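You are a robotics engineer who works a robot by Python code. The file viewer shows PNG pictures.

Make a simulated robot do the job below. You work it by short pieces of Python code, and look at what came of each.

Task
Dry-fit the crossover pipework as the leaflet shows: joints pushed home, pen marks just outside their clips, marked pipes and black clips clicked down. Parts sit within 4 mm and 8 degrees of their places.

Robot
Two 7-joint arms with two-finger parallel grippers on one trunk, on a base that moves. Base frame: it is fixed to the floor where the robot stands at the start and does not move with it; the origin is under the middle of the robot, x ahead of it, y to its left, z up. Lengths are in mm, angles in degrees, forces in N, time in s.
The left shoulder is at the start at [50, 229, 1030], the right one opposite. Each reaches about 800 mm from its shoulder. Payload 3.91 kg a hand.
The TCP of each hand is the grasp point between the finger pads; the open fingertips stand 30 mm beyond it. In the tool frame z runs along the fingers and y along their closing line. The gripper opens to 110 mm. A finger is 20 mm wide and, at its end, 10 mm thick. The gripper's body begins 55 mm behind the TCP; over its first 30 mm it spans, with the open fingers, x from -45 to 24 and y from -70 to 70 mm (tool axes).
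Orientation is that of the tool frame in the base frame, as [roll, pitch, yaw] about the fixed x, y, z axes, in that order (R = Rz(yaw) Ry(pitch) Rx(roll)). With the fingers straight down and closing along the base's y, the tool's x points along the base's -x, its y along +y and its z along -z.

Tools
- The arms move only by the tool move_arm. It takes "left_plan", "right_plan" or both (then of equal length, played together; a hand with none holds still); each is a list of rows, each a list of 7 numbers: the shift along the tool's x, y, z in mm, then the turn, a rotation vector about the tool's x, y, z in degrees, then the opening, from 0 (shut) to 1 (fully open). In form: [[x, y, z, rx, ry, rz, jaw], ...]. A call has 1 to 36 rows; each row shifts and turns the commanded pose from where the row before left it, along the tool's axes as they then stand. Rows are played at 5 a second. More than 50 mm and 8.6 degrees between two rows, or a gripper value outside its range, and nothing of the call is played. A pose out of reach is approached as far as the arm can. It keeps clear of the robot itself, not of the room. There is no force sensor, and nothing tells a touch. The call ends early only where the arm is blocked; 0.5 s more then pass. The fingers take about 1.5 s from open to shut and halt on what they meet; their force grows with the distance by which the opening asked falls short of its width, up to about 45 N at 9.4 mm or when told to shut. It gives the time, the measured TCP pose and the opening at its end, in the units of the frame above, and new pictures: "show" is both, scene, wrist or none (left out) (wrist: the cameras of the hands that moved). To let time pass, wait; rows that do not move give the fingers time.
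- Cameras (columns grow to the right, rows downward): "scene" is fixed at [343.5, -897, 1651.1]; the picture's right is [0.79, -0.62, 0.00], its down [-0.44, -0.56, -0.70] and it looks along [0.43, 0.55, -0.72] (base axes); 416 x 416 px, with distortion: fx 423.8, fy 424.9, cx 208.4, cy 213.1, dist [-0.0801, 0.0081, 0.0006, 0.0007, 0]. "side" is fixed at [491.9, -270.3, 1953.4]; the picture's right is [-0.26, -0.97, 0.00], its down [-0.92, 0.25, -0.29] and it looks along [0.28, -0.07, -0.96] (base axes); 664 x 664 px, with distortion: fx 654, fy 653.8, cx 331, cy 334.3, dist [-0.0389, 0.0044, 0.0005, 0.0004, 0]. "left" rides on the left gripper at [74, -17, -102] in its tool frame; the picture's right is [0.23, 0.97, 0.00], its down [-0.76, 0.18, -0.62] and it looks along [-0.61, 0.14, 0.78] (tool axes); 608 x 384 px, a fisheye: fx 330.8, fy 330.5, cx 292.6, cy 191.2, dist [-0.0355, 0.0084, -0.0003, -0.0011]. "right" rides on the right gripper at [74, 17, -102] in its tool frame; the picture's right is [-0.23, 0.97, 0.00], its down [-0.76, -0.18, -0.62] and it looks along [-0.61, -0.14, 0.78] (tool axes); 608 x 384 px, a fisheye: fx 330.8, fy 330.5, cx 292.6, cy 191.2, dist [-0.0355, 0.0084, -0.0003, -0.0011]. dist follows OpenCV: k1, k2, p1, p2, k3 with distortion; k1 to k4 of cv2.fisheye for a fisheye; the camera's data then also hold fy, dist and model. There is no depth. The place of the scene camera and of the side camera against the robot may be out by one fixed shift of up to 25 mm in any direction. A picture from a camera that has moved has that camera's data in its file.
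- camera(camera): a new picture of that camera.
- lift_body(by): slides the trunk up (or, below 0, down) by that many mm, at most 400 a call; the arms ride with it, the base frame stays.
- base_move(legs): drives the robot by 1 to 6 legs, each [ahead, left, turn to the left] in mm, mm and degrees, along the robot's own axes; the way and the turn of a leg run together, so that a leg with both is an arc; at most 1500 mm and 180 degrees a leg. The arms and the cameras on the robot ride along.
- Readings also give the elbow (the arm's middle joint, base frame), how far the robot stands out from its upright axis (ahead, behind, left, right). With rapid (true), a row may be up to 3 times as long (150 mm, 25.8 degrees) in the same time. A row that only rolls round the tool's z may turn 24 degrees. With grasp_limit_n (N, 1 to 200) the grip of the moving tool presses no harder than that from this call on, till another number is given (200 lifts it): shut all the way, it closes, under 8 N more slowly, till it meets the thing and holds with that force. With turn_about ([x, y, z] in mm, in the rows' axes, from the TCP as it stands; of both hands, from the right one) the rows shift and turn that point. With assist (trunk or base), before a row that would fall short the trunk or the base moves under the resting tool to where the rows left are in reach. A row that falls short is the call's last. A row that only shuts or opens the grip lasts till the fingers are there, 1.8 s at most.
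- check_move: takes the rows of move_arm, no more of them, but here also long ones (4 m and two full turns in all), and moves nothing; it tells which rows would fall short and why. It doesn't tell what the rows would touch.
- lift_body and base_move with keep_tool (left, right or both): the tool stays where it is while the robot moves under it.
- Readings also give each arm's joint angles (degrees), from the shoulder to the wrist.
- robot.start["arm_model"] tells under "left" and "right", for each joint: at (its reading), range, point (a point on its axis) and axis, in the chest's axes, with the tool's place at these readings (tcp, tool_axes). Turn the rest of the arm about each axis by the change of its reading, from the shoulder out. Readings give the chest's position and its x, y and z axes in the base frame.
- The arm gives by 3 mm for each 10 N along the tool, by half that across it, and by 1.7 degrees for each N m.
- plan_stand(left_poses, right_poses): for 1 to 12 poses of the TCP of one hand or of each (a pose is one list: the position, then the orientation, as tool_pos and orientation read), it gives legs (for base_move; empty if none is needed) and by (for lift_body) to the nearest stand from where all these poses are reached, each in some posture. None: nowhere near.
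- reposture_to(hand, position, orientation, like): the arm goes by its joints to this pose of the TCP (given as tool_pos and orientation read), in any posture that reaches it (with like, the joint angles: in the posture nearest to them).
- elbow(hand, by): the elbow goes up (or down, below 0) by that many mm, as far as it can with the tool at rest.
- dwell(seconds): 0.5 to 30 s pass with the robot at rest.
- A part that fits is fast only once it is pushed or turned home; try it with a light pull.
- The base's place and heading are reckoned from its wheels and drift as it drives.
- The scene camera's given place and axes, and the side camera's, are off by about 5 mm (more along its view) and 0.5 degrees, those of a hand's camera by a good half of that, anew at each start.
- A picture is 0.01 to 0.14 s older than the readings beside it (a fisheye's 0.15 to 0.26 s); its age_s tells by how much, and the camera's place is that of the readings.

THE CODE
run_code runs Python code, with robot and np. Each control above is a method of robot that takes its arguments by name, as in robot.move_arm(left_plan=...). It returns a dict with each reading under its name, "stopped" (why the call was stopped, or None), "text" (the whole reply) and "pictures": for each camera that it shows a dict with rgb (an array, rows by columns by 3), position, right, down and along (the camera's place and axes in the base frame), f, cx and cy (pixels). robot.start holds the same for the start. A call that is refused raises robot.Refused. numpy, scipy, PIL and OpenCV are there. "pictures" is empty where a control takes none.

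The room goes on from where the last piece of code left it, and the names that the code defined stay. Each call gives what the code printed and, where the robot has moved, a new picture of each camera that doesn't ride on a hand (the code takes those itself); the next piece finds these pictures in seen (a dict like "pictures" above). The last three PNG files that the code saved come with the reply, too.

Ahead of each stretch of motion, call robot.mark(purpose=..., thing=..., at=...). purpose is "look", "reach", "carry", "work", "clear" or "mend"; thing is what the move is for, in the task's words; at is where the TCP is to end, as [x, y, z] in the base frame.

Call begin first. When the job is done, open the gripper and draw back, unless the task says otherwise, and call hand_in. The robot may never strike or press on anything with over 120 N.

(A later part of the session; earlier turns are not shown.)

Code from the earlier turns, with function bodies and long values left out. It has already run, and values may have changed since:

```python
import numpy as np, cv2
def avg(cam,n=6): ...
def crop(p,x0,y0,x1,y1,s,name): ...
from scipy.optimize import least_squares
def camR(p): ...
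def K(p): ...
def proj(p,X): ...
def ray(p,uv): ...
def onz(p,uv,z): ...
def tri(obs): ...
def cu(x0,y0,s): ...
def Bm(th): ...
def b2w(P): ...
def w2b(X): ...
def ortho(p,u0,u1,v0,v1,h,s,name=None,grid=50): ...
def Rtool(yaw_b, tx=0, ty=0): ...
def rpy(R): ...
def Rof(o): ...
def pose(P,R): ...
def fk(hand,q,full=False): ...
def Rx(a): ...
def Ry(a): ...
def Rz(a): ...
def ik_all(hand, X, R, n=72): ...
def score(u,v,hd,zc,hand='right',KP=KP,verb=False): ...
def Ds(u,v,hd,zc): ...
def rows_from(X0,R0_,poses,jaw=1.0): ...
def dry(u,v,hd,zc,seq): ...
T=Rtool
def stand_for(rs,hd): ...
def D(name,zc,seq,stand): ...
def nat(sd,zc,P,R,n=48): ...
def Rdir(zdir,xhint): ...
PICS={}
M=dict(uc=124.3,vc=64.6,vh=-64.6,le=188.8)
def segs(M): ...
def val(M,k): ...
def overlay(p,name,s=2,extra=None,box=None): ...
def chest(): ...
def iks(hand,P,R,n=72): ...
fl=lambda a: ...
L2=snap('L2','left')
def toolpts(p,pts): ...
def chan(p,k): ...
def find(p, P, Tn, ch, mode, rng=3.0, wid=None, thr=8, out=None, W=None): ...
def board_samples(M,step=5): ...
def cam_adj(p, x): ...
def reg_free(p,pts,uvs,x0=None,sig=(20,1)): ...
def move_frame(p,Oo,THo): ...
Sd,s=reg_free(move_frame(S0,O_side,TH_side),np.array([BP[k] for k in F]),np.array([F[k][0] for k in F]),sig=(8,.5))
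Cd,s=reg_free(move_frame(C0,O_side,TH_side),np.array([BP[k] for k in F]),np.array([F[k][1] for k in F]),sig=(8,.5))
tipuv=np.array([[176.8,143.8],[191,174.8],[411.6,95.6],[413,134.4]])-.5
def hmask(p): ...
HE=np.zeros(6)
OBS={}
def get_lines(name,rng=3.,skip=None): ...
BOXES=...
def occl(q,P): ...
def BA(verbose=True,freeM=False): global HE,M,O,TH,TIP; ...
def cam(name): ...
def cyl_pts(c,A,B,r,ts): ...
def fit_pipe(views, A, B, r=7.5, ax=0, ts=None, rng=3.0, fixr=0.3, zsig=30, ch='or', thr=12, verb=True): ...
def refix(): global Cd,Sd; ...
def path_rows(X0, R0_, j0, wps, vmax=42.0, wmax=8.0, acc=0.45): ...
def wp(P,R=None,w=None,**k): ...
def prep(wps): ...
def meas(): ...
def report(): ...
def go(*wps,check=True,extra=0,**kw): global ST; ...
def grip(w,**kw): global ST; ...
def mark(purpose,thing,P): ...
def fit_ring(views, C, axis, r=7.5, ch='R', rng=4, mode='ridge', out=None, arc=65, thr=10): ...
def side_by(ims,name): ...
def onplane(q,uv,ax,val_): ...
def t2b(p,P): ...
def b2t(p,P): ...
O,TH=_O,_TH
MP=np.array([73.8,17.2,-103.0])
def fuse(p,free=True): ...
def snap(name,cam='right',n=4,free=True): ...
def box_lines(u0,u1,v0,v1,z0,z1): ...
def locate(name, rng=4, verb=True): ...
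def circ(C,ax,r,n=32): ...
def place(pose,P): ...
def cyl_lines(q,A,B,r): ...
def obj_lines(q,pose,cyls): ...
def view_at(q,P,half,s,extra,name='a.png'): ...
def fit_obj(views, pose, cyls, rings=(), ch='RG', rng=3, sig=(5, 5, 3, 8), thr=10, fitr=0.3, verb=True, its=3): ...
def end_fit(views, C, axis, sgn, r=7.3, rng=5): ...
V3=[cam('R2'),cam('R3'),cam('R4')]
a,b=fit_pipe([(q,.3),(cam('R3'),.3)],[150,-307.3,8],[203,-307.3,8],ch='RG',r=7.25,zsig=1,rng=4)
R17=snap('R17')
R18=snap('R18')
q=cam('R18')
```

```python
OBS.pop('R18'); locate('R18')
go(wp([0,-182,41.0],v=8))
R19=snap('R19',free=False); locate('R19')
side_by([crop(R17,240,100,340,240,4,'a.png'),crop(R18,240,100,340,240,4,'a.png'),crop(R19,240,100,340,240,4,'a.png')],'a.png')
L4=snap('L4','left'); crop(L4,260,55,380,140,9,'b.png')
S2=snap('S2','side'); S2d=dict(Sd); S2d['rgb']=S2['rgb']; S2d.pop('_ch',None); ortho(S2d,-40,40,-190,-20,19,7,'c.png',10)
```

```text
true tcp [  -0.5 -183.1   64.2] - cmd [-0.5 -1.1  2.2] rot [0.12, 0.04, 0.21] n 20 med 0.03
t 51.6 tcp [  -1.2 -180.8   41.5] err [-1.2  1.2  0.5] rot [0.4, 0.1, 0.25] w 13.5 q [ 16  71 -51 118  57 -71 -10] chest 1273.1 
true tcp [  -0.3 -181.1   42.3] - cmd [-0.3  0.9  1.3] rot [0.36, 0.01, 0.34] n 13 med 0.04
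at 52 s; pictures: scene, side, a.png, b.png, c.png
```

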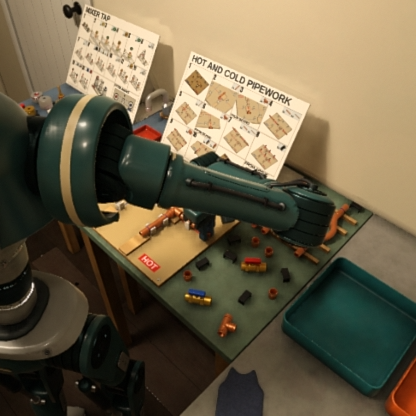

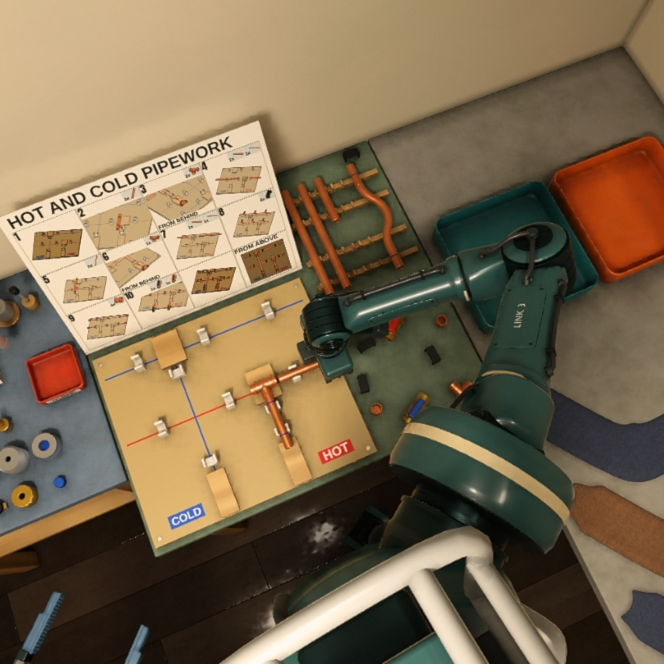

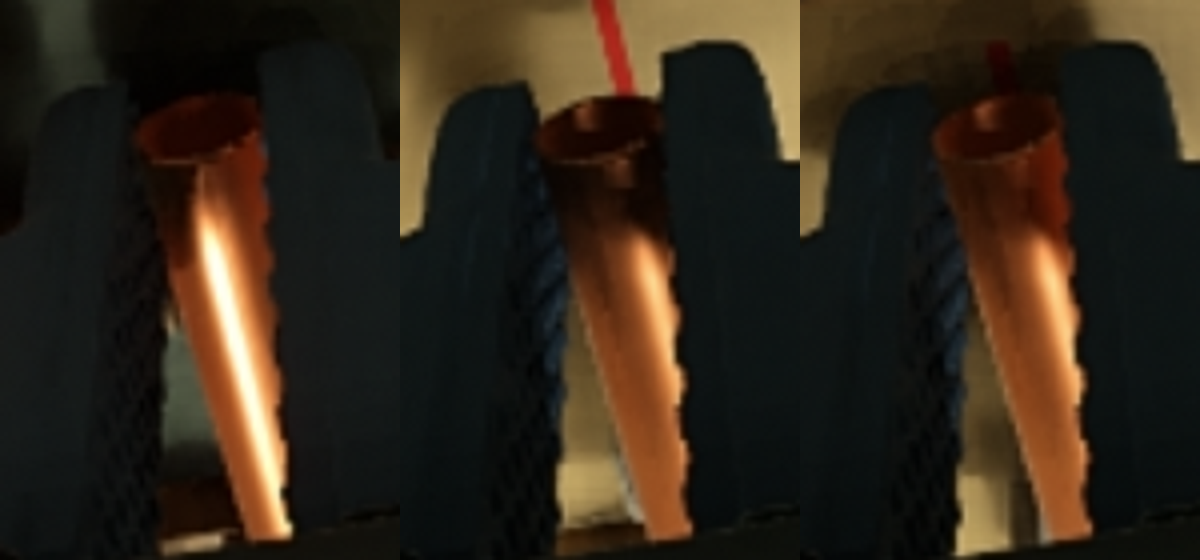

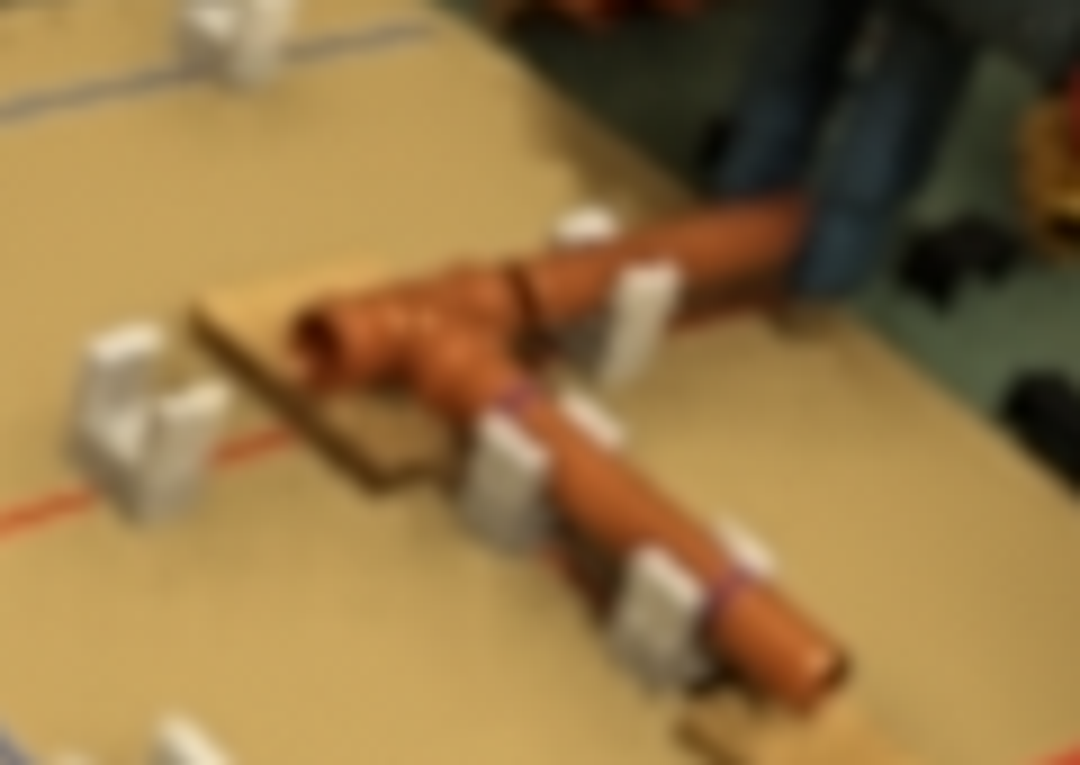

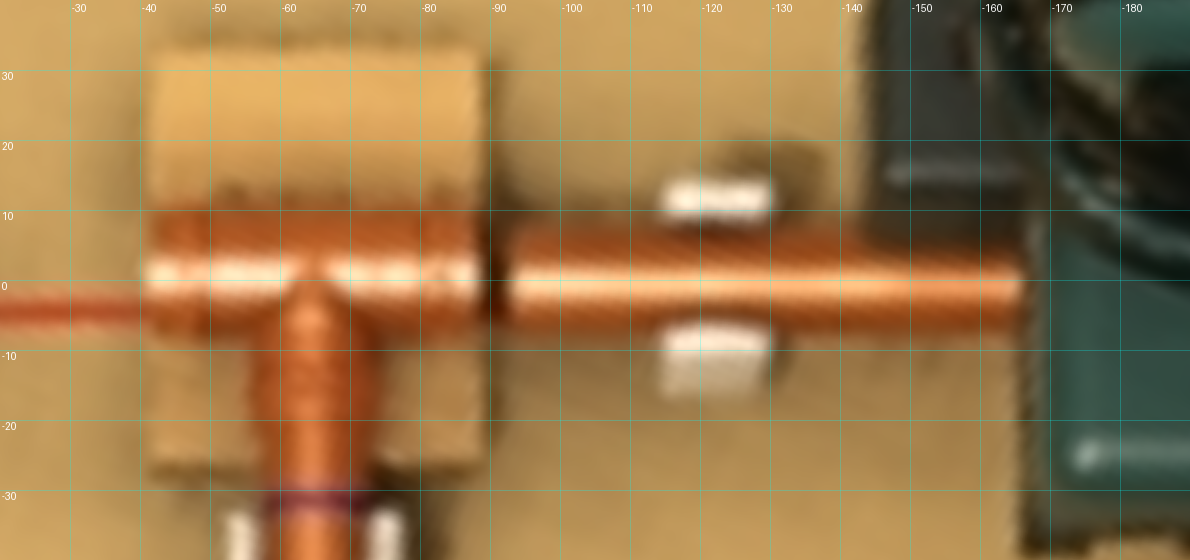

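```python
def reg_lines(p,sig=(3,.3),rng=3,thr=12,use=None,verb=True):
    q=p
    for it in range(2):
        P,Tn,C=board_samples(M,3); keep=np.array([not occl(q,x) and (use is None or use(x)) for x in P]); P,Tn,C=P[keep],Tn[keep],C[keep]; PP=[];UV=[];NN=[]
        for ch in('R','G'):
            m=C==ch; i,uv,n=find(q,b2w(P[m]),Tn[m]@Bm(TH).T,ch,'ridge',rng if it==0 else 1.5,wid=3,thr=thr); PP.append(P[m][i]);UV.append(uv);NN.append(n)
        PP,UV,NN=b2w(np.concatenate(PP)),np.concatenate(UV),np.concatenate(NN)
        s=least_squares(lambda x:np.r_[((proj(cam_adj(p,x),PP)-UV)*NN).sum(1)/.15,x[:3]/sig[0],x[3:]/sig[1]],np.zeros(6),loss='soft_l1'); q=cam_adj(p,s.x)
    if verb: print('reg',s.x.round(2).tolist(),len(PP),round(float(np.median(np.abs(s.fun[:-6]))*.15),3))
    return q
refix(); Sd.pop('_ch',None); Cd.pop('_ch',None)
Sd=reg_lines(Sd); Cd=reg_lines(Cd,thr=6)
def fixed(name,camn='side'):
    p=snap(name,camn,6); q=dict(Sd if camn=='side' else Cd); q['rgb']=p['rgb']; q['_ch']={}; q.pop('mask',None); return q
l2=cu(0,0,2)
Lp=[([0,188.8,0],l2(340,289)),([0,-188.8,0],l2(694,176)),([0,64.7,0],l2(487,238)),([124.4,-188.8,0],l2(612,117)),([-178,-199.8,0],l2(829,287))]
L2d,s=reg_free(L2,np.array([a for a,b in Lp]),np.array([b for a,b in Lp]),sig=(5,.5)); print(s.x); L2d=reg_lines(L2d,thr=6); L2d=reg_lines(L2d,thr=6)
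def leftpic(name):
    p=snap(name,'left',8); q=dict(L2d); q['rgb']=p['rgb']; q['_ch']={}; return q
S2d=fixed('S2'); L4d=leftpic('L4'); L4d=reg_lines(L4d,sig=(1,.1),thr=6,use=lambda x:x[1]>10 or x[0]>100)
for z in (19,):
  for nm,v0,v1,r in(('tee',-44,-55,8.9),('pipe',-96,-110,7.4),('pipe2',-134,-142,7.4)):
    print(nm); 
    for q in(S2d,L4d): fit_pipe([(q,.3)],[0,v0,z],[0,v1,z],r=r,ax=1,ch='RG',zsig=.01,fixr=1,thr=5)
side_by([view_at(L4d,[0,-90,19],35,10,cyl_lines(L4d,[0,-41.2,19],[0,-88.6,19],8.9)+cyl_lines(L4d,[0,-93,19],[0,-170,19],7.5)),view_at(S2d,[0,-90,19],35,10,cyl_lines(S2d,[0,-41.2,19],[0,-88.6,19],8.9)+cyl_lines(S2d,[0,-93,19],[0,-170,19],7.5))],'a.png')
```

```text
reg [-1.0, 0.99, -1.04, 0.05, 0.05, 0.0] 217 0.046
reg [-0.05, 0.76, -1.14, 0.05, 0.03, -0.02] 182 0.039
[-10.1   1.5   1.4  -0.1   1.8  -0.1]
reg [13.01, 3.02, -1.91, 0.17, -1.41, 0.36] 185 0.046
reg [0.28, -0.01, 0.06, -0.0, -0.03, -0.0] 186 0.048
reg [-0.13, -0.27, 0.18, -0.01, 0.02, -0.01] 160 0.048
tee
[  1.16 -44.    19.  ] [  0.87 -55.    19.  ] r 8.79 n [48] med 0.15
[  1.54 -44.    19.  ] [  2.43 -55.    19.  ] r 8.87 n [44] med 0.46
pipe
[ -0.14 -96.    19.  ] [  -0.06 -110.     19.  ] r 7.29 n [48] med 0.07
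[  2.91 -96.    19.  ] [   1.7 -110.    19. ] r 6.93 n [48] med 0.12
pipe2
[   0.04 -134.     19.  ] [  -0.6 -142.    19. ] r 6.99 n [48] med 0.23
[   1.65 -134.     19.  ] [   2.01 -142.     19.  ] r 7.4 n [24] med 0.02
at 52 s; pictures: a.png
```

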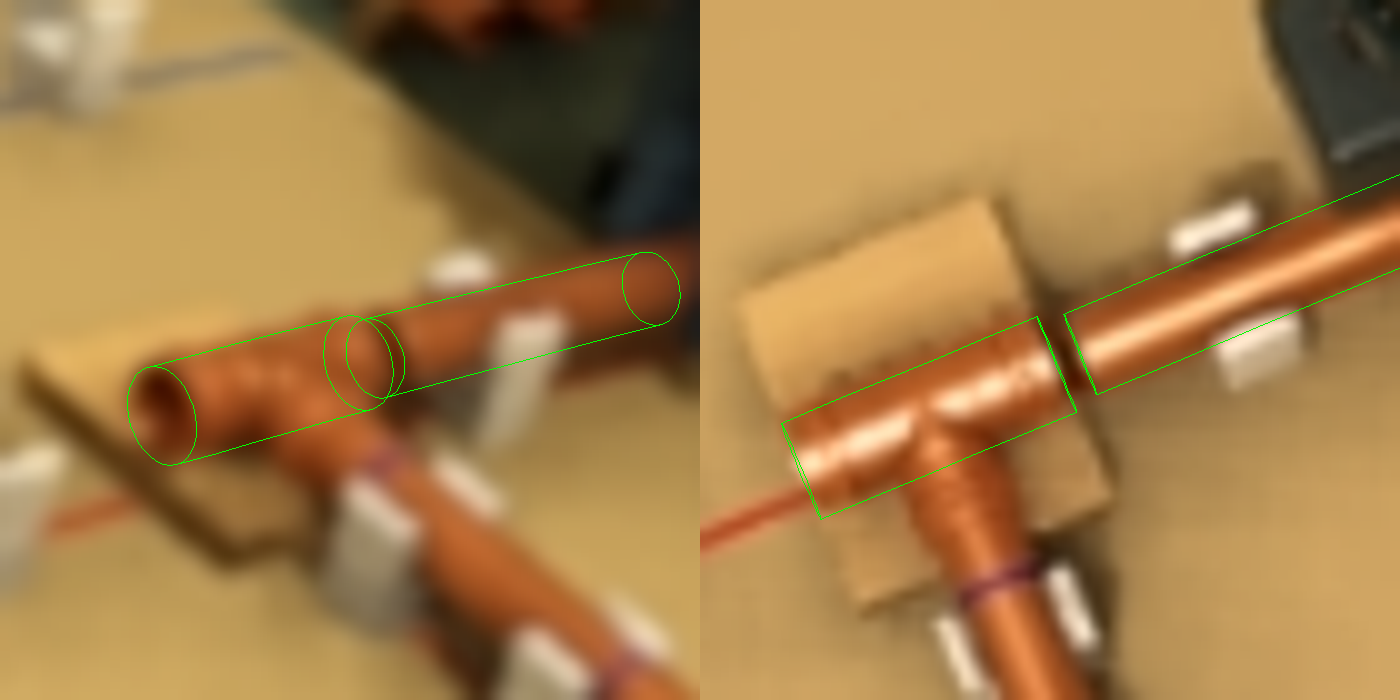

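```python
for z in(19,20,21):
    print('z',z,'marks side',-34+fit_ring([S2d],[-34,-64.8,z],[1,0,0],thr=5),-91.5+fit_ring([S2d],[-91.5,-64.8,z],[1,0,0],thr=5),'hand',-34+fit_ring([cam('R15')],[-34,-64.8,z],[1,0,0]),-91.5+fit_ring([cam('R9')],[-91.5,-64.8,z],[1,0,0]))
    for q in(cam('R14'),cam('R15'),S2d):
        q=dict(q); q.pop('mask',None)
        for v0,v1 in((-50,-54),(-76,-80)): fit_pipe([(q,.3)],[0,v0,z],[0,v1,z],r=8.9,ax=1,ch='RG',zsig=.01,fixr=1,thr=5,ts=np.linspace(0,1,8),rng=4)
```

```text
z 19 marks side [-32.9] [-92.1] hand [-34.2] [-91.5]
[ -1.01 -50.    19.  ] [ -0.99 -54.    19.  ] r 9.0 n [16] med 0.14
[ -1.13 -76.    19.  ] [ -1.04 -80.    19.  ] r 9.04 n [16] med 0.18
[ -0.96 -50.    19.  ] [ -0.89 -54.    19.  ] r 8.98 n [16] med 0.25
[ -1.02 -76.    19.  ] [ -0.98 -80.    19.  ] r 9.09 n [16] med 0.18
[  0.92 -50.    19.  ] [  0.96 -54.    19.  ] r 8.69 n [16] med 0.1
[  1.34 -76.    19.  ] [  1.1 -80.   19. ] r 8.62 n [16] med 0.21
z 20 marks side [-33.1] [-92.2] hand [-33.2] [-91.9]
[ -0.46 -50.    20.  ] [ -0.41 -54.    20.  ] r 8.93 n [16] med 0.18
[ -0.56 -76.    20.  ] [ -0.47 -80.    20.  ] r 8.97 n [16] med 0.19
[ -0.43 -50.    20.  ] [ -0.29 -54.    20.  ] r 8.91 n [16] med 0.33
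[ -0.44 -76.    20.  ] [ -0.4 -80.   20. ] r 9.02 n [16] med 0.15
[  0.68 -50.    20.  ] [  0.71 -54.    20.  ] r 8.68 n [16] med 0.1
[  1.1 -76.   20. ] [  0.86 -80.    20.  ] r 8.62 n [16] med 0.21
z 21 marks side [-33.3] [-92.4] hand [-32.3] [-92.2]
[  0.1 -50.   21. ] [  0.16 -54.    21.  ] r 8.87 n [16] med 0.25
[  0.01 -76.    21.  ] [  0.1 -80.   21. ] r 8.89 n [16] med 0.17
[  0.15 -50.    21.  ] [  0.29 -54.    21.  ] r 8.85 n [16] med 0.23
[  0.14 -76.    21.  ] [  0.18 -80.    21.  ] r 8.95 n [16] med 0.17
[  0.44 -50.    21.  ] [  0.47 -54.    21.  ] r 8.68 n [16] med 0.1
[  0.85 -76.    21.  ] [  0.61 -80.    21.  ] r 8.61 n [16] med 0.21
at 52 s; pictures: none, as the robot has not moved
```

```python
mark('work','short pipe for the hot main',[0,-163.5,42])
go(wp([0.3,-178,41.9],v=6,b=1),wp([0.3,-159.5,41.9],v=6))
R20=snap('R20',free=False)
S3d=fixed('S3'); ortho(S3d,-40,40,-190,-20,20,7,'a.png',10)
L5d=leftpic('L5'); crop(L5d,260,55,380,140,9,'b.png')
print('cam',w2b(R20['X']))
```

```text
t 52.9 tcp [  -0.2 -162.2   41.9] err [-0.5 -2.7 -0. ] rot [0.0, -0.0, 0.25] w 13.5 q [ 19  67 -51 117  56 -76  -9] chest 1273.1 
cam [   0.1 -162.5   41.3]
at 53 s; pictures: scene, side, a.png, b.png
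```

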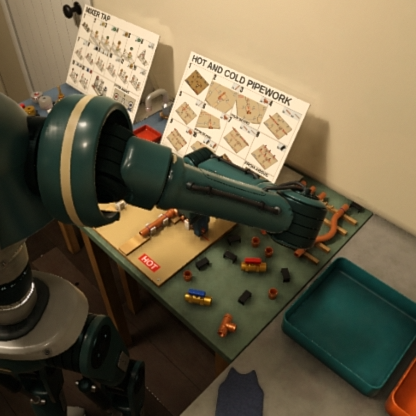

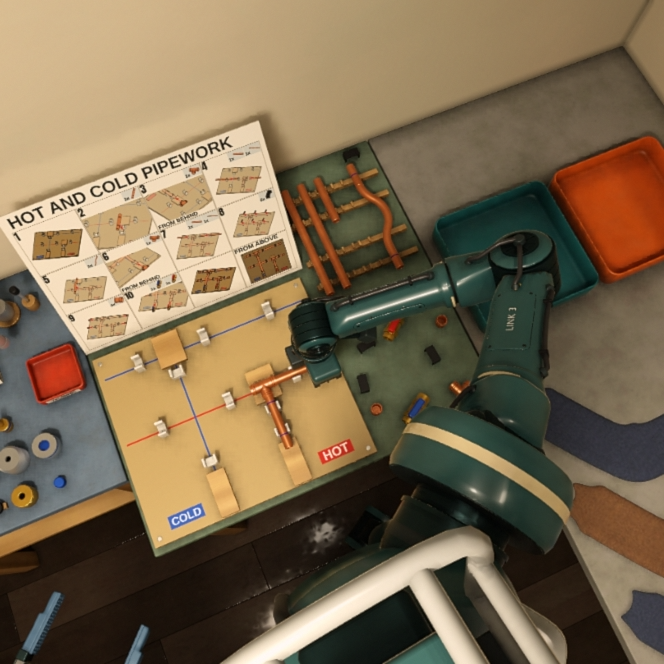

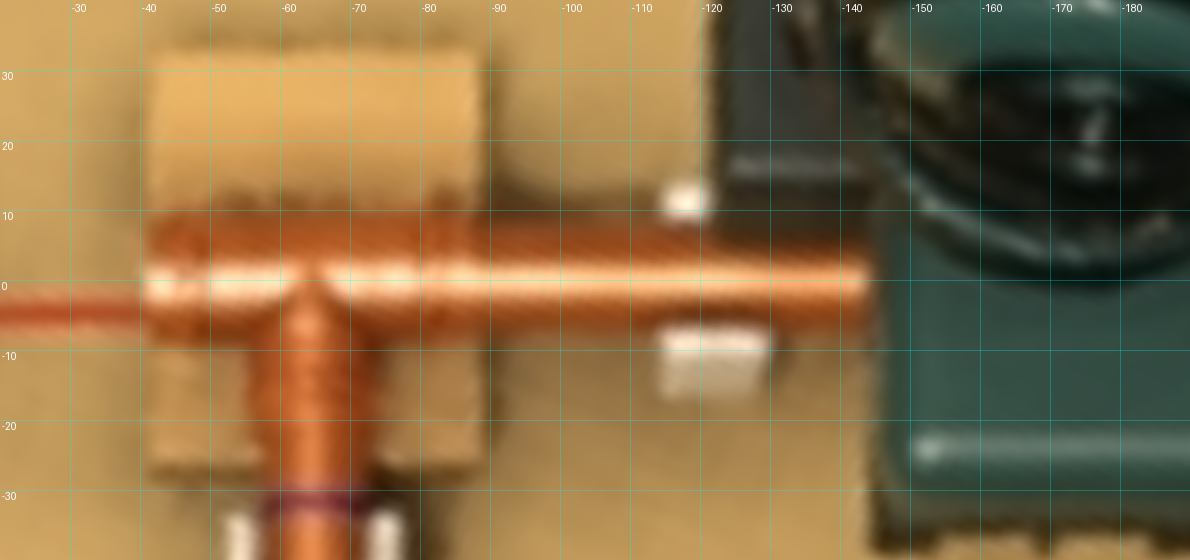

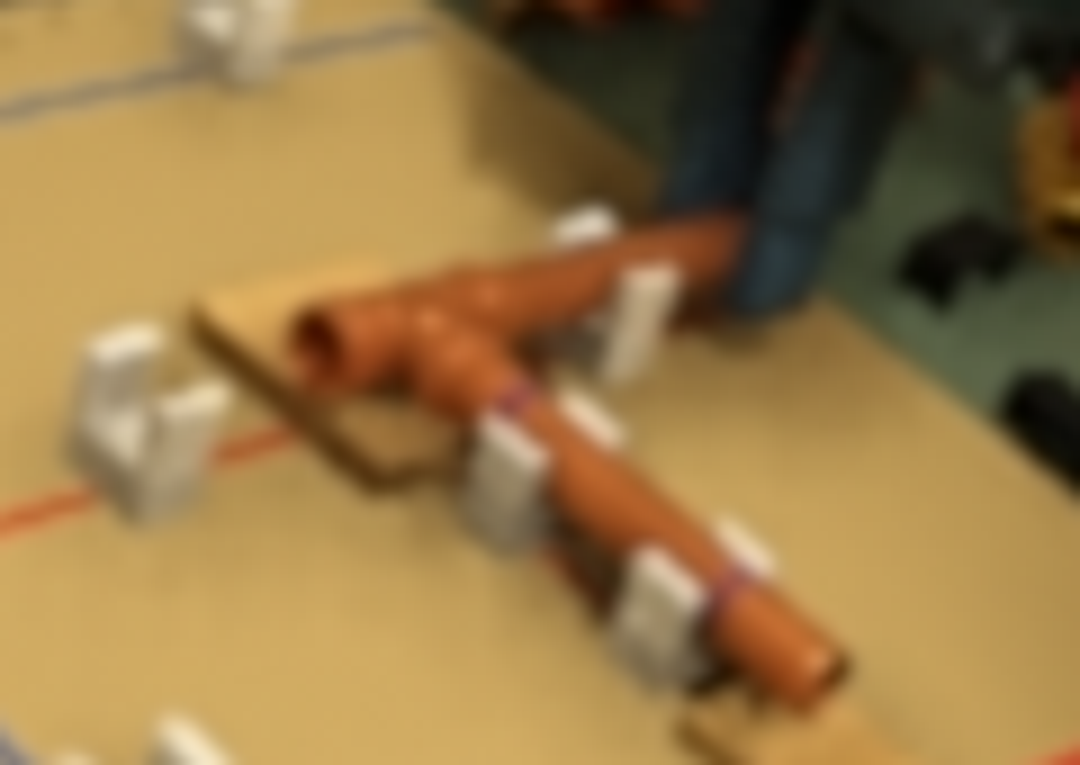

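```python
M.update(eR=-200.,eL=200.,eN=-178.,eF=167.4,lu0=-160.3,lu1=-139.,hv0=-164.3,hv1=-105.3,cv0=105.3,cv1=164.8)
# extra edges: (key, axis along which it runs (0: along v, 1: along u), from, to, channel, direction in which the channel falls)
EDG=[('eR',1,-170,160,'R',-1),('eL',1,-170,160,'R',1),('eN',0,-195,-90,'R',-1),('eN',0,-40,40,'R',-1),('eN',0,90,195,'R',-1),('eF',0,-195,30,'R',1),('eF',0,100,195,'R',1),
 ('lu0',0,-161,-108,'G',1),('lu1',0,-161,-108,'G',-1),('hv0',1,-158,-141,'G',1),('hv1',1,-158,-141,'G',-1),('lu0',0,108,161,'R',1),('lu1',0,108,161,'R',-1),('cv0',1,-158,-141,'R',1),('cv1',1,-158,-141,'R',-1)]
PIPES=[]  # placed parts, as boxes that hide the board
def get_lines(name,rng=3.):
    p=PICS[name]; p['mask']=hmask(p); q=cam_adj(p,HE+p.get('e',0)); q['_ch']=p.setdefault('_ch',{}); o=[]
    items=[(k,ax,a,b,'R' if col=='b' else 'G',0) for col,k,ax,a,b in segs(M)]+EDG
    for k,ax,a,b,ch,sg in items:
        xs=np.arange(a,b+.1,4. if sg==0 or k[0]!='e' else 8.); P=np.array([[val(M,k),x,0] if ax==0 else [x,val(M,k),0] for x in xs]); Tn=np.tile([0,1.,0] if ax==0 else [1.,0,0],(len(xs),1))
        keep=np.array([not occl(q,x) for x in P])
        if not keep.any(): continue
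        P,Tn,xs=P[keep],Tn[keep],xs[keep]
        if sg==0: i,uv,n=find(q,b2w(P),Tn@Bm(TH).T,ch,'ridge',rng,wid=3,thr=22)
        else: i,uv,n=find(q,b2w(P),Tn@Bm(TH).T,ch,'edge',rng,thr=30,out=sg*Tn[:,[1,0,2]]@Bm(TH).T)
        for a_,b_,c_ in zip(i,uv,n): o.append((k,ax,xs[a_],b_,c_))
    OBS.setdefault(name,{})['lines']=o; return len(o)
MK=['uc','vc','vh','eR','eL','eN','eF','lu0','lu1','hv0','hv1','cv0','cv1']; M0=dict(M)
def BA(verbose=True):
    global O,TH,HE,M
    names=[n for n in OBS if not OBS[n].get('off')]; nm=len(MK); pre={}
    for n in names:
        L=OBS[n]['lines']; pre[n]=(np.array([MK.index(l[0]) if l[0]!='u0' else nm for l in L]),np.array([l[1] for l in L]),np.array([l[2] for l in L]),np.array([l[3] for l in L]),np.array([l[4] for l in L]))
    def f(x,detail=False):
        o,th,he,tp,m,pp=x[:3],np.radians(x[3]),x[4:10],x[10:12],np.r_[x[12:12+nm],0],x[12+nm:].reshape(-1,6); B=Bm(th); r=[]; det={}
        for n,e in zip(names,pp):
            p=PICS[n]; q=cam_adj(p,he+e); ki,ax,s,uv,nn=pre[n]; P=np.stack([np.where(ax==0,m[ki],s),np.where(ax==0,s,m[ki]),0*s],1)
            d=((proj(q,P@B.T+o)-uv)*nn).sum(1); r.append(d/np.where((ki>2)&(ki<nm),.6,.3)); det[n]=(len(d),round(float(np.median(np.abs(d))),2))
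            r.append(e/np.array([p['sg']]*3+[.07,.07,.1]))
        p=PICS['R2']; q=cam_adj(p,he); w,z=tp
        d=proj(q,np.array([[10,-w,z],[-10,-w,z],[10,w,z],[-10,w,z]])@p['R'].T+p['X'])-tipuv
        r+=[d.ravel()/1.,[(w-55)/.7,(z-30)/.5],he/np.array([2.5,2.5,2.5,.35,.35,.35]),(m[:nm]-[M0[k] for k in MK])/1.5,[(m[1]+m[2])/.02]]
        return det if detail else np.concatenate(r)
    x0=np.r_[O,np.degrees(TH),HE,55,30,[M[k] for k in MK],np.concatenate([PICS[n].get('e',np.zeros(6)) for n in names])]
    s=least_squares(f,x0,loss='soft_l1',f_scale=1.5,x_scale='jac',max_nfev=25); x=s.x; sd=np.sqrt(np.diag(np.linalg.pinv(s.jac.T@s.jac)))
    O,TH,HE=x[:3].copy(),np.radians(x[3]),x[4:10].copy(); M.update(zip(MK,map(float,x[12:12+nm])))
    for n,e in zip(names,x[12+nm:].reshape(-1,6)): PICS[n]['e']=e
    with np.printoptions(precision=2):
        print('O',O,'th',round(np.degrees(TH),3),'sd',sd[:4]); print('HE',HE,'sd',sd[4:10],'tip',x[10:12],{k:round(M[k],2) for k in MK})
        if verbose>1:
            dd=f(x,True)
            for n in names: print(n,dd[n],PICS[n]['e'])
for n in('R1','R2','R6','R7','R10','R11','R12','R13','R16','R17','R18'):
    PICS[n]['e']=np.zeros(6); get_lines(n,3)
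BA(1)
for n in list(OBS): get_lines(n,1.5)
BA(2); locate('R19'); locate('R20')
```

```text
O [ 760.75 -159.98  829.93] th 8.676 sd [0.22 0.23 0.79 0.06]
HE [ 0.04  0.97  1.91 -0.28 -0.   -0.01] sd [0.18 0.48 0.68 0.04 0.05 0.05] tip [55.78 29.97] {'uc': 124.21, 'vc': 64.68, 'vh': -64.68, 'eR': -200.06, 'eL': 199.67, 'eN': -177.51, 'eF': 167.91, 'lu0': -161.28, 'lu1': -139.29, 'hv0': -165.44, 'hv1': -105.09, 'cv0': 105.44, 'cv1': 165.9}
O [ 760.73 -159.97  829.94] th 8.675 sd [0.22 0.23 0.79 0.06]
HE [ 0.03  0.97  1.89 -0.28  0.   -0.01] sd [0.18 0.48 0.68 0.04 0.05 0.05] tip [55.79 29.97] {'uc': 124.21, 'vc': 64.68, 'vh': -64.68, 'eR': -200.06, 'eL': 199.7, 'eN': -177.48, 'eF': 167.92, 'lu0': -161.26, 'lu1': -139.29, 'hv0': -165.44, 'hv1': -105.06, 'cv0': 105.43, 'cv1': 165.91}
R1 (259, 0.05) [ 0.62 -0.16  0.99 -0.06  0.03  0.07]
R2 (52, 0.06) [ 0.06  0.2  -0.05 -0.04  0.05  0.  ]
R6 (150, 0.05) [-0.12  0.08  0.23 -0.02 -0.   -0.01]
R7 (121, 0.04) [ 0.36 -0.26 -0.31  0.04  0.01 -0.  ]
R12 (102, 0.03) [ 0.03  0.07  0.07  0.01 -0.1   0.23]
R10 (50, 0.03) [-0.27  0.02  0.15 -0.02 -0.05 -0.01]
R11 (29, 0.04) [-0.09 -0.04  0.04 -0.01 -0.   -0.01]
R13 (91, 0.03) [ 0.08 -0.21 -0.33  0.07  0.03  0.01]
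R16 (97, 0.07) [ 0.01 -0.15  0.24  0.05  0.04 -0.05]
R17 (66, 0.08) [-0.03 -0.13  0.15  0.04  0.03  0.01]
R18 (126, 0.09) [ 0.18  0.83 -1.78 -0.07 -0.01 -0.06]
true tcp [  -0.7 -182.    42.5] - cmd [-0.6  0.3  1.4] rot [0.27, -0.1, 0.22] n 111 med 0.14
true tcp [   0.5 -162.2   41.3] - cmd [ 0.2 -2.4 -0.6] rot [0.15, -0.03, 0.31] n 121 med 0.15
at 53 s; pictures: none, as the robot has not moved
```

```python
go(wp([0.3,-158.0,41.9],v=6))
R21=snap('R21',free=False); locate('R21')
go(wp([0.3,-163.6,41.9],v=6))
R22=snap('R22',free=False); locate('R22')
```

```text
t 53.4 tcp [  -0.1 -162.3   42.1] err [-0.4 -4.3  0.2] rot [-0.1, -0.0, 0.15] w 13.5 q [ 19  66 -51 117  56 -76 -10] chest 1275.4 
true tcp [   0.5 -161.9   41.3] - cmd [ 0.2 -3.9 -0.6] rot [-0.08, -0.04, 0.23] n 122 med 0.14
t 54.1 tcp [   0.3 -163.8   42.6] err [-0.  -0.2  0.7] rot [0.1, 0.0, 0.25] w 13.5 q [ 19  67 -51 117  56 -75 -10] chest 1274.8 
true tcp [   0.4 -162.1   41.2] - cmd [ 0.1  1.5 -0.7] rot [0.09, -0.05, 0.25] n 122 med 0.14
at 54 s; pictures: scene, side
```

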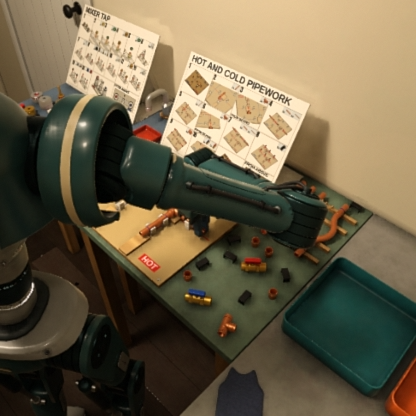

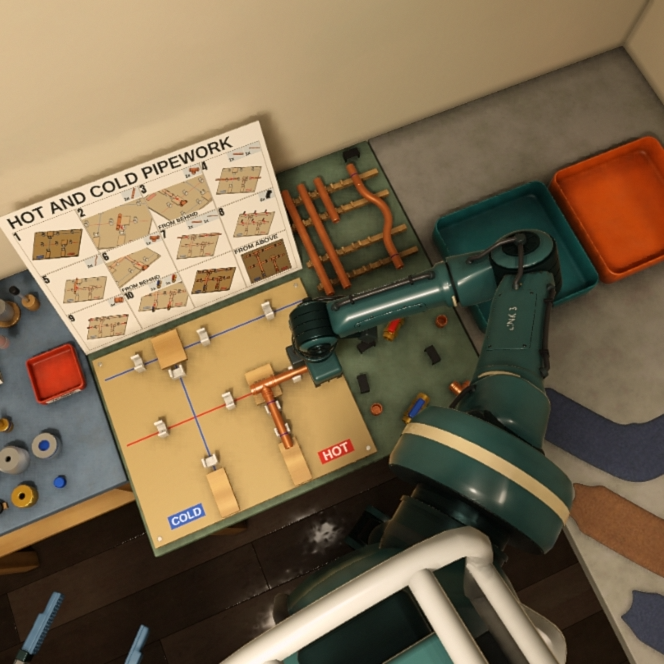

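```python
BOXES+= [((-8,8),(-172,-40),(11,29)),((-116,0),(-73,-56),(11,29))]
mark('clear','short pipe for the hot main',[0,-162,85])
go(wp([0.3,-162.2,41.9],w=23,v=6),extra=1)
mark('reach','long pipe for the hot main',[204,-272.9,30])
go(wp([0.3,-162.2,92],b=30,v=25),wp([170,-275,95],T(165),b=25),wp([204,-272.9,62],T(180),v=20))
R23=snap('R23'); locate('R23'); q=cam('R23')
a,b=fit_pipe([(q,.3)],[150,-272.9,8],[250,-272.9,8],ch='RG',r=7.35,zsig=.5,rng=4)
overlay(q,'a.png',2.4,cyl_lines(q,[112.5,a[1],a[2]],[250,b[1],b[2]],7.5),(0,0,608,260))
L5d=leftpic('L5'); crop(L5d,230,0,400,90,7,'b.png')
```

```text
t 54.8 tcp [  -0.8 -163.    42.4] err [-1.1 -0.8  0.5] rot [0.1, 0.0, 0.25] w 23.4 q [ 19  67 -51 117  56 -75 -10] chest 1274.9 
t 58.5 tcp [ 203.7 -272.5   61. ] err [-0.3  0.4 -1. ] rot [-0.0, -0.0, 0.13] w 23.4 q [  33   67  -47   74   74  -74 -144] chest 1274.9 
true tcp [ 203.5 -272.7   60.4] - cmd [-0.5  0.2 -1.6] rot [0.05, -0.13, 0.27] n 81 med 0.05
[ 150.   -271.91    7.99] [ 250.   -272.1     8.01] r 7.33 n [40] med 0.22
at 58 s; pictures: scene, side, a.png, b.png
```

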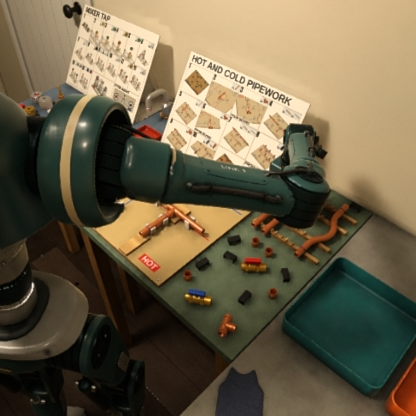

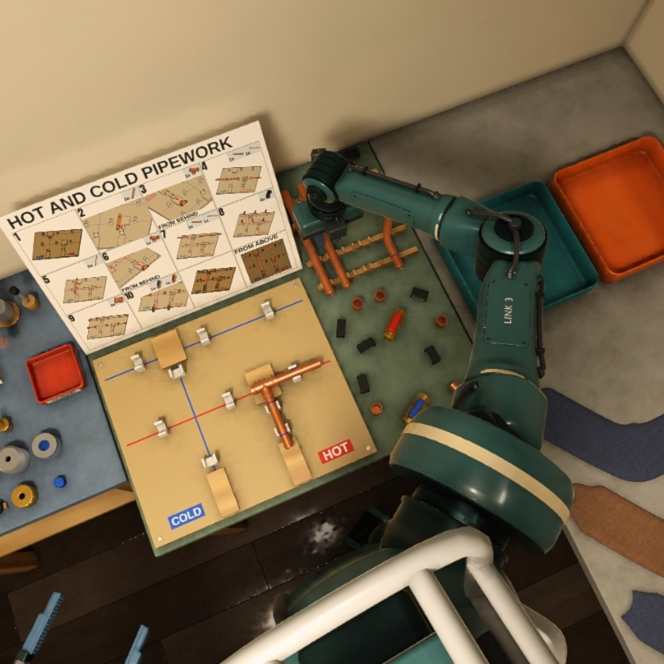

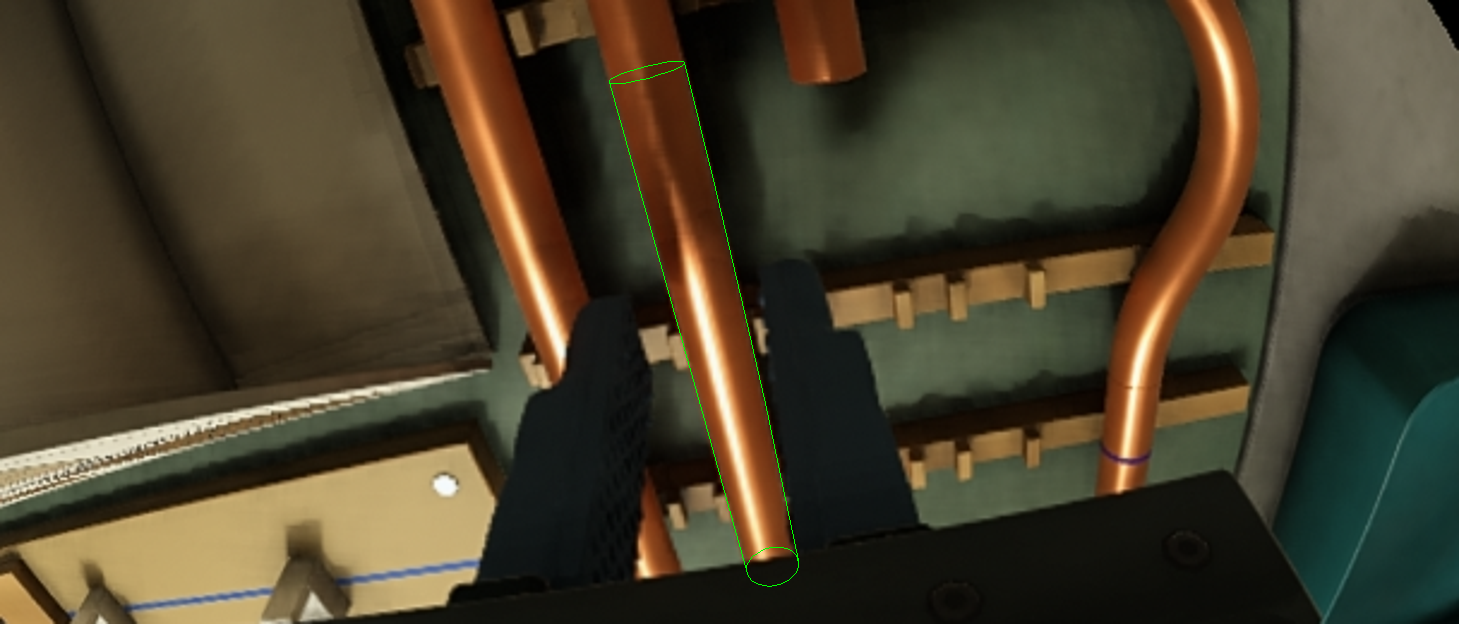

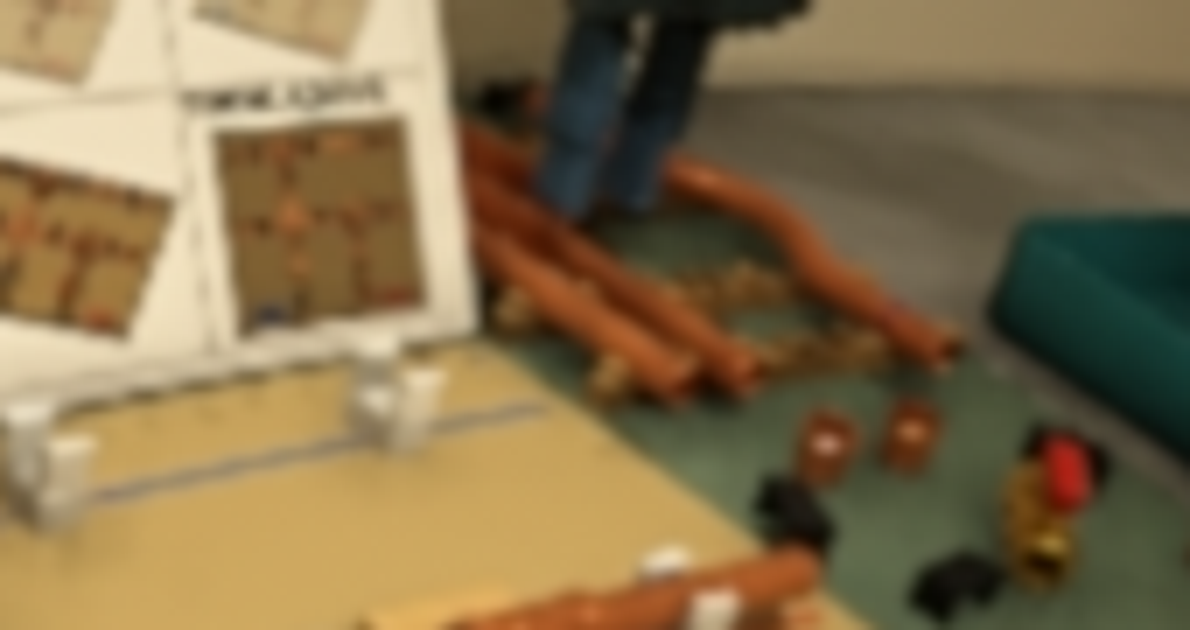

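```python
go(wp([204,-272.3,30.5],v=12))
grip(0)
R24=snap('R24'); locate('R24')
mark('carry','long pipe for the hot main',[0,96,42])
go(wp([200,-272.3,85],b=25,v=22),wp([70,-240,92],T(150),b=60),wp([0,96,88],T(90),b=15),wp([0,96,60],v=15))
R25=snap('R25'); locate('R25'); crop(R25,0,0,608,260,2.4,'a.png')
S4d=fixed('S4'); L6d=leftpic('L6')
```

```text
t 59.7 tcp [ 202.8 -272.4   30.6] err [-1.2 -0.1  0.1] rot [-0.0, 0.1, 0.13] w 23.4 q [  32   64  -48   70   73  -71 -145] chest 1274.9 
t 60.5 tcp [ 203.9 -272.4   31. ] err [-0.1 -0.1  0.5] rot [-0.0, 0.1, 0.13] w 13.6 q [  32   64  -48   70   73  -71 -145] chest 1274.9 
true tcp [ 203.3 -272.7   30.3] - cmd [-0.7 -0.4 -0.2] rot [-0.04, 0.15, 0.13] n 52 med 0.05
t 64.2 tcp [-2.7 95.7 59.8] err [-2.7 -0.3 -0.2] rot [0.0, -0.4, 0.23] w 13.7 q [ 42  20 -56  85  44 -96  -6] chest 1274.8 
true tcp [-0.6 96.4 62.9] - cmd [-0.6  0.4  2.9] rot [0.07, -0.35, 0.27] n 112 med 0.07
at 64 s; pictures: scene, side, a.png
```

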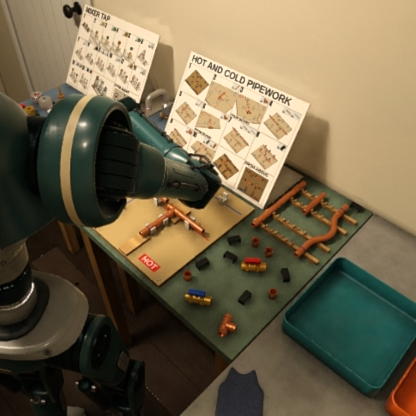

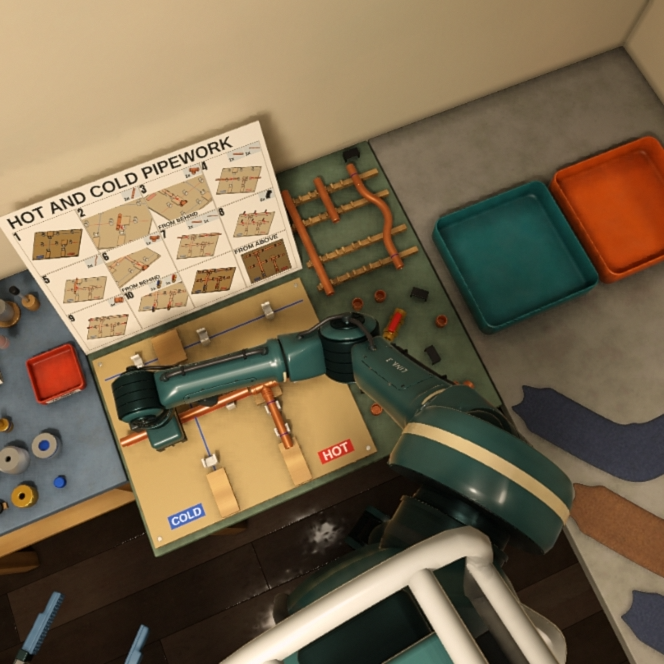

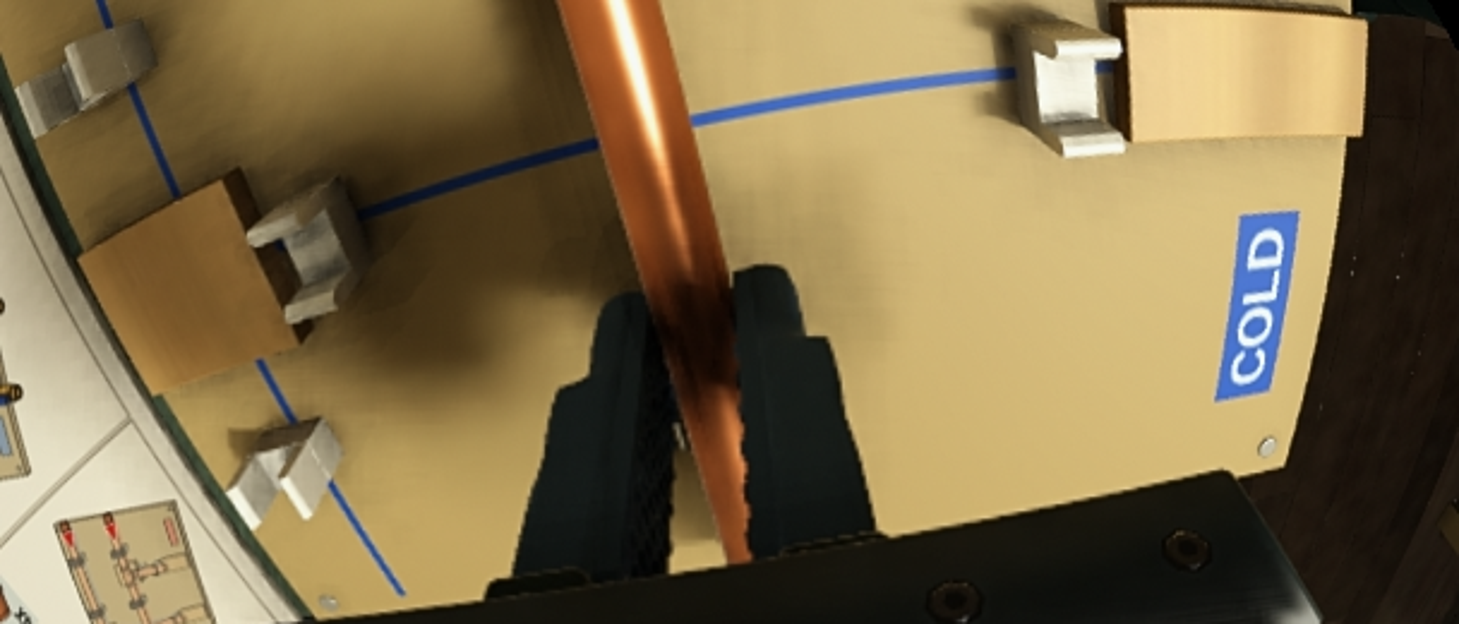

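```python
R26=snap('R26'); locate('R26'); print(R26['age_s'],w2b(R26['pos0']),w2b(R25['pos0']),w2b(R26['Xc']+R26['Rc']@MP))
ST=robot.dwell(seconds=0.5); report()
R27=snap('R27'); locate('R27')
print(np.abs(R25['rgb'].astype(float)-R26['rgb']).mean(),np.abs(R27['rgb'].astype(float)-R26['rgb']).mean())
```

```text
true tcp [-0.6 96.4 62.9] - cmd [-0.6  0.4  2.9] rot [0.06, -0.34, 0.27] n 112 med 0.07
0.18 [-19.5  23.9 161.5] [-19.5  23.9 161.5] [-17.2  22.2 163. ]
t 64.7 tcp [-2.4 95.3 59.5] err [-2.4 -0.7 -0.5] rot [0.0, -0.4, 0.33] w 13.7 q [ 42  20 -56  85  44 -96  -6] chest 1274.8 
true tcp [-0.4 96.5 59. ] - cmd [-0.4  0.5 -1. ] rot [0.05, -0.4, 0.3] n 126 med 0.08
4.122788457145468 10.670148882949562
at 65 s; pictures: scene, side
```

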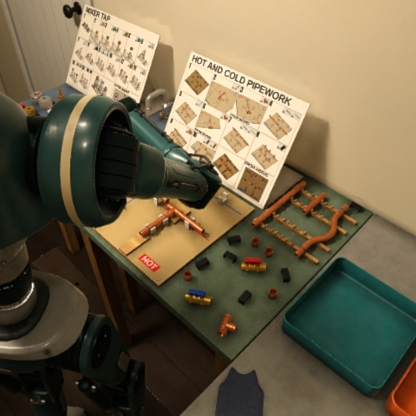

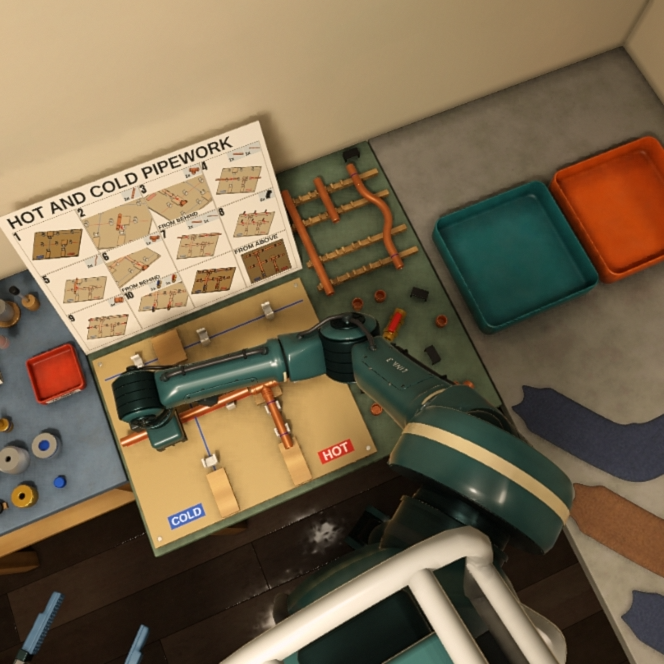

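```python
for n in('R6','R7','R10','R12','R13','R16','R18'): PICS[n]['sg']=1.0 if n in('R6','R12') else 1.5
PICS['R6']['sg']=.7
for n in('R24','R27'): get_lines(n,1.5)
for n in('R15','R9','R22'): PICS[n]['sg']=.5; get_lines(n,2)
O_prev,TH_prev=O.copy(),TH
BA(2)
def carry_fixed():
    global Sd,Cd,L2d,O_prev,TH_prev
    Sd,Cd,L2d=[move_frame(p,O_prev,TH_prev) for p in(Sd,Cd,L2d)]; O_prev,TH_prev=O.copy(),TH
carry_fixed()
locate('R27'); q=dict(cam('R27'))
a,b=fit_pipe([(q,.3)],[0,40,38],[0,84,38],ax=1,ch='RG',r=7.35,zsig=.5,rng=5); print(b2t(R27,a),b2t(R27,b))
S4d=fixed('S4'); L6d=leftpic('L6')
for v0,v1 in((-30,-10),(150,180)):
    for qq in (S4d,L6d): fit_pipe([(qq,.3)],[0,v0,37.5],[0,v1,37.5],r=7.4,ax=1,ch='RG',zsig=.01,fixr=1,thr=5)
crop(L6d,150,40,380,170,5,'a.png')
```

```text
O [ 760.84 -160.13  829.96] th 8.689 sd [0.22 0.21 0.8  0.05]
HE [-0.    0.84  2.45 -0.3   0.   -0.02] sd [0.17 0.47 0.66 0.03 0.04 0.05] tip [55.59 29.96] {'uc': 124.3, 'vc': 64.71, 'vh': -64.71, 'eR': -200.15, 'eL': 199.76, 'eN': -177.6, 'eF': 167.87, 'lu0': -161.41, 'lu1': -139.43, 'hv0': -165.45, 'hv1': -105.11, 'cv0': 105.43, 'cv1': 165.36}
R1 (259, 0.05) [ 0.46 -0.05  0.35 -0.05  0.04  0.06]
R2 (52, 0.04) [ 0.13  0.2  -0.05 -0.04  0.06  0.01]
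R6 (150, 0.05) [-0.31  0.31 -0.37 -0.    0.   -0.01]
R7 (121, 0.03) [ 0.35 -0.2  -0.97  0.01 -0.02  0.  ]
R12 (102, 0.03) [ 0.25  0.12 -0.68  0.03 -0.1   0.23]
R10 (50, 0.02) [-0.5   0.25 -0.02 -0.01  0.    0.01]
R11 (29, 0.02) [-0.02  0.08 -0.03 -0.03  0.02  0.03]
R13 (91, 0.04) [ 0.29 -0.26 -1.12  0.06  0.03  0.01]
R16 (97, 0.06) [-0.06 -0.46  0.92 -0.02 -0.03 -0.05]
R17 (66, 0.09) [-0.04 -0.16  0.1   0.02 -0.01  0.02]
R18 (126, 0.08) [ 0.09  0.98 -2.65 -0.   -0.01 -0.06]
R24 (51, 0.07) [ 0.23 -0.02  0.13 -0.01  0.04 -0.  ]
R27 (124, 0.05) [-0.05 -0.05  0.06 -0.01 -0.03 -0.11]
R15 (81, 0.01) [ 0.12 -0.48  0.04  0.04  0.05  0.06]
R9 (107, 0.05) [-0.38 -0.44 -0.9  -0.01  0.01 -0.02]
R22 (121, 0.11) [ 0.18  0.75  0.37  0.01 -0.02 -0.03]
true tcp [-0.6 96.2 59.6] - cmd [-0.5  0.1 -0.4] rot [0.02, -0.4, 0.32] n 126 med 0.06
[-0.49 40.   37.99] [-0.59 84.   37.99] r 7.25 n [43] med 0.17
[56.3  0.2 21.7] [12.3  0.1 21.7]
[ -2.44 -30.    37.5 ] [ -0.73 -10.    37.5 ] r 8.89 n [48] med 0.4
[ -1.49 -30.    37.5 ] [ -2.16 -10.    37.5 ] r 6.95 n [48] med 0.22
[ -2.65 150.    37.5 ] [ -2.21 180.    37.5 ] r 8.46 n [48] med 0.42
[ -2.07 150.    37.5 ] [ -1.65 180.    37.5 ] r 7.22 n [48] med 0.15
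at 65 s; pictures: a.png
```

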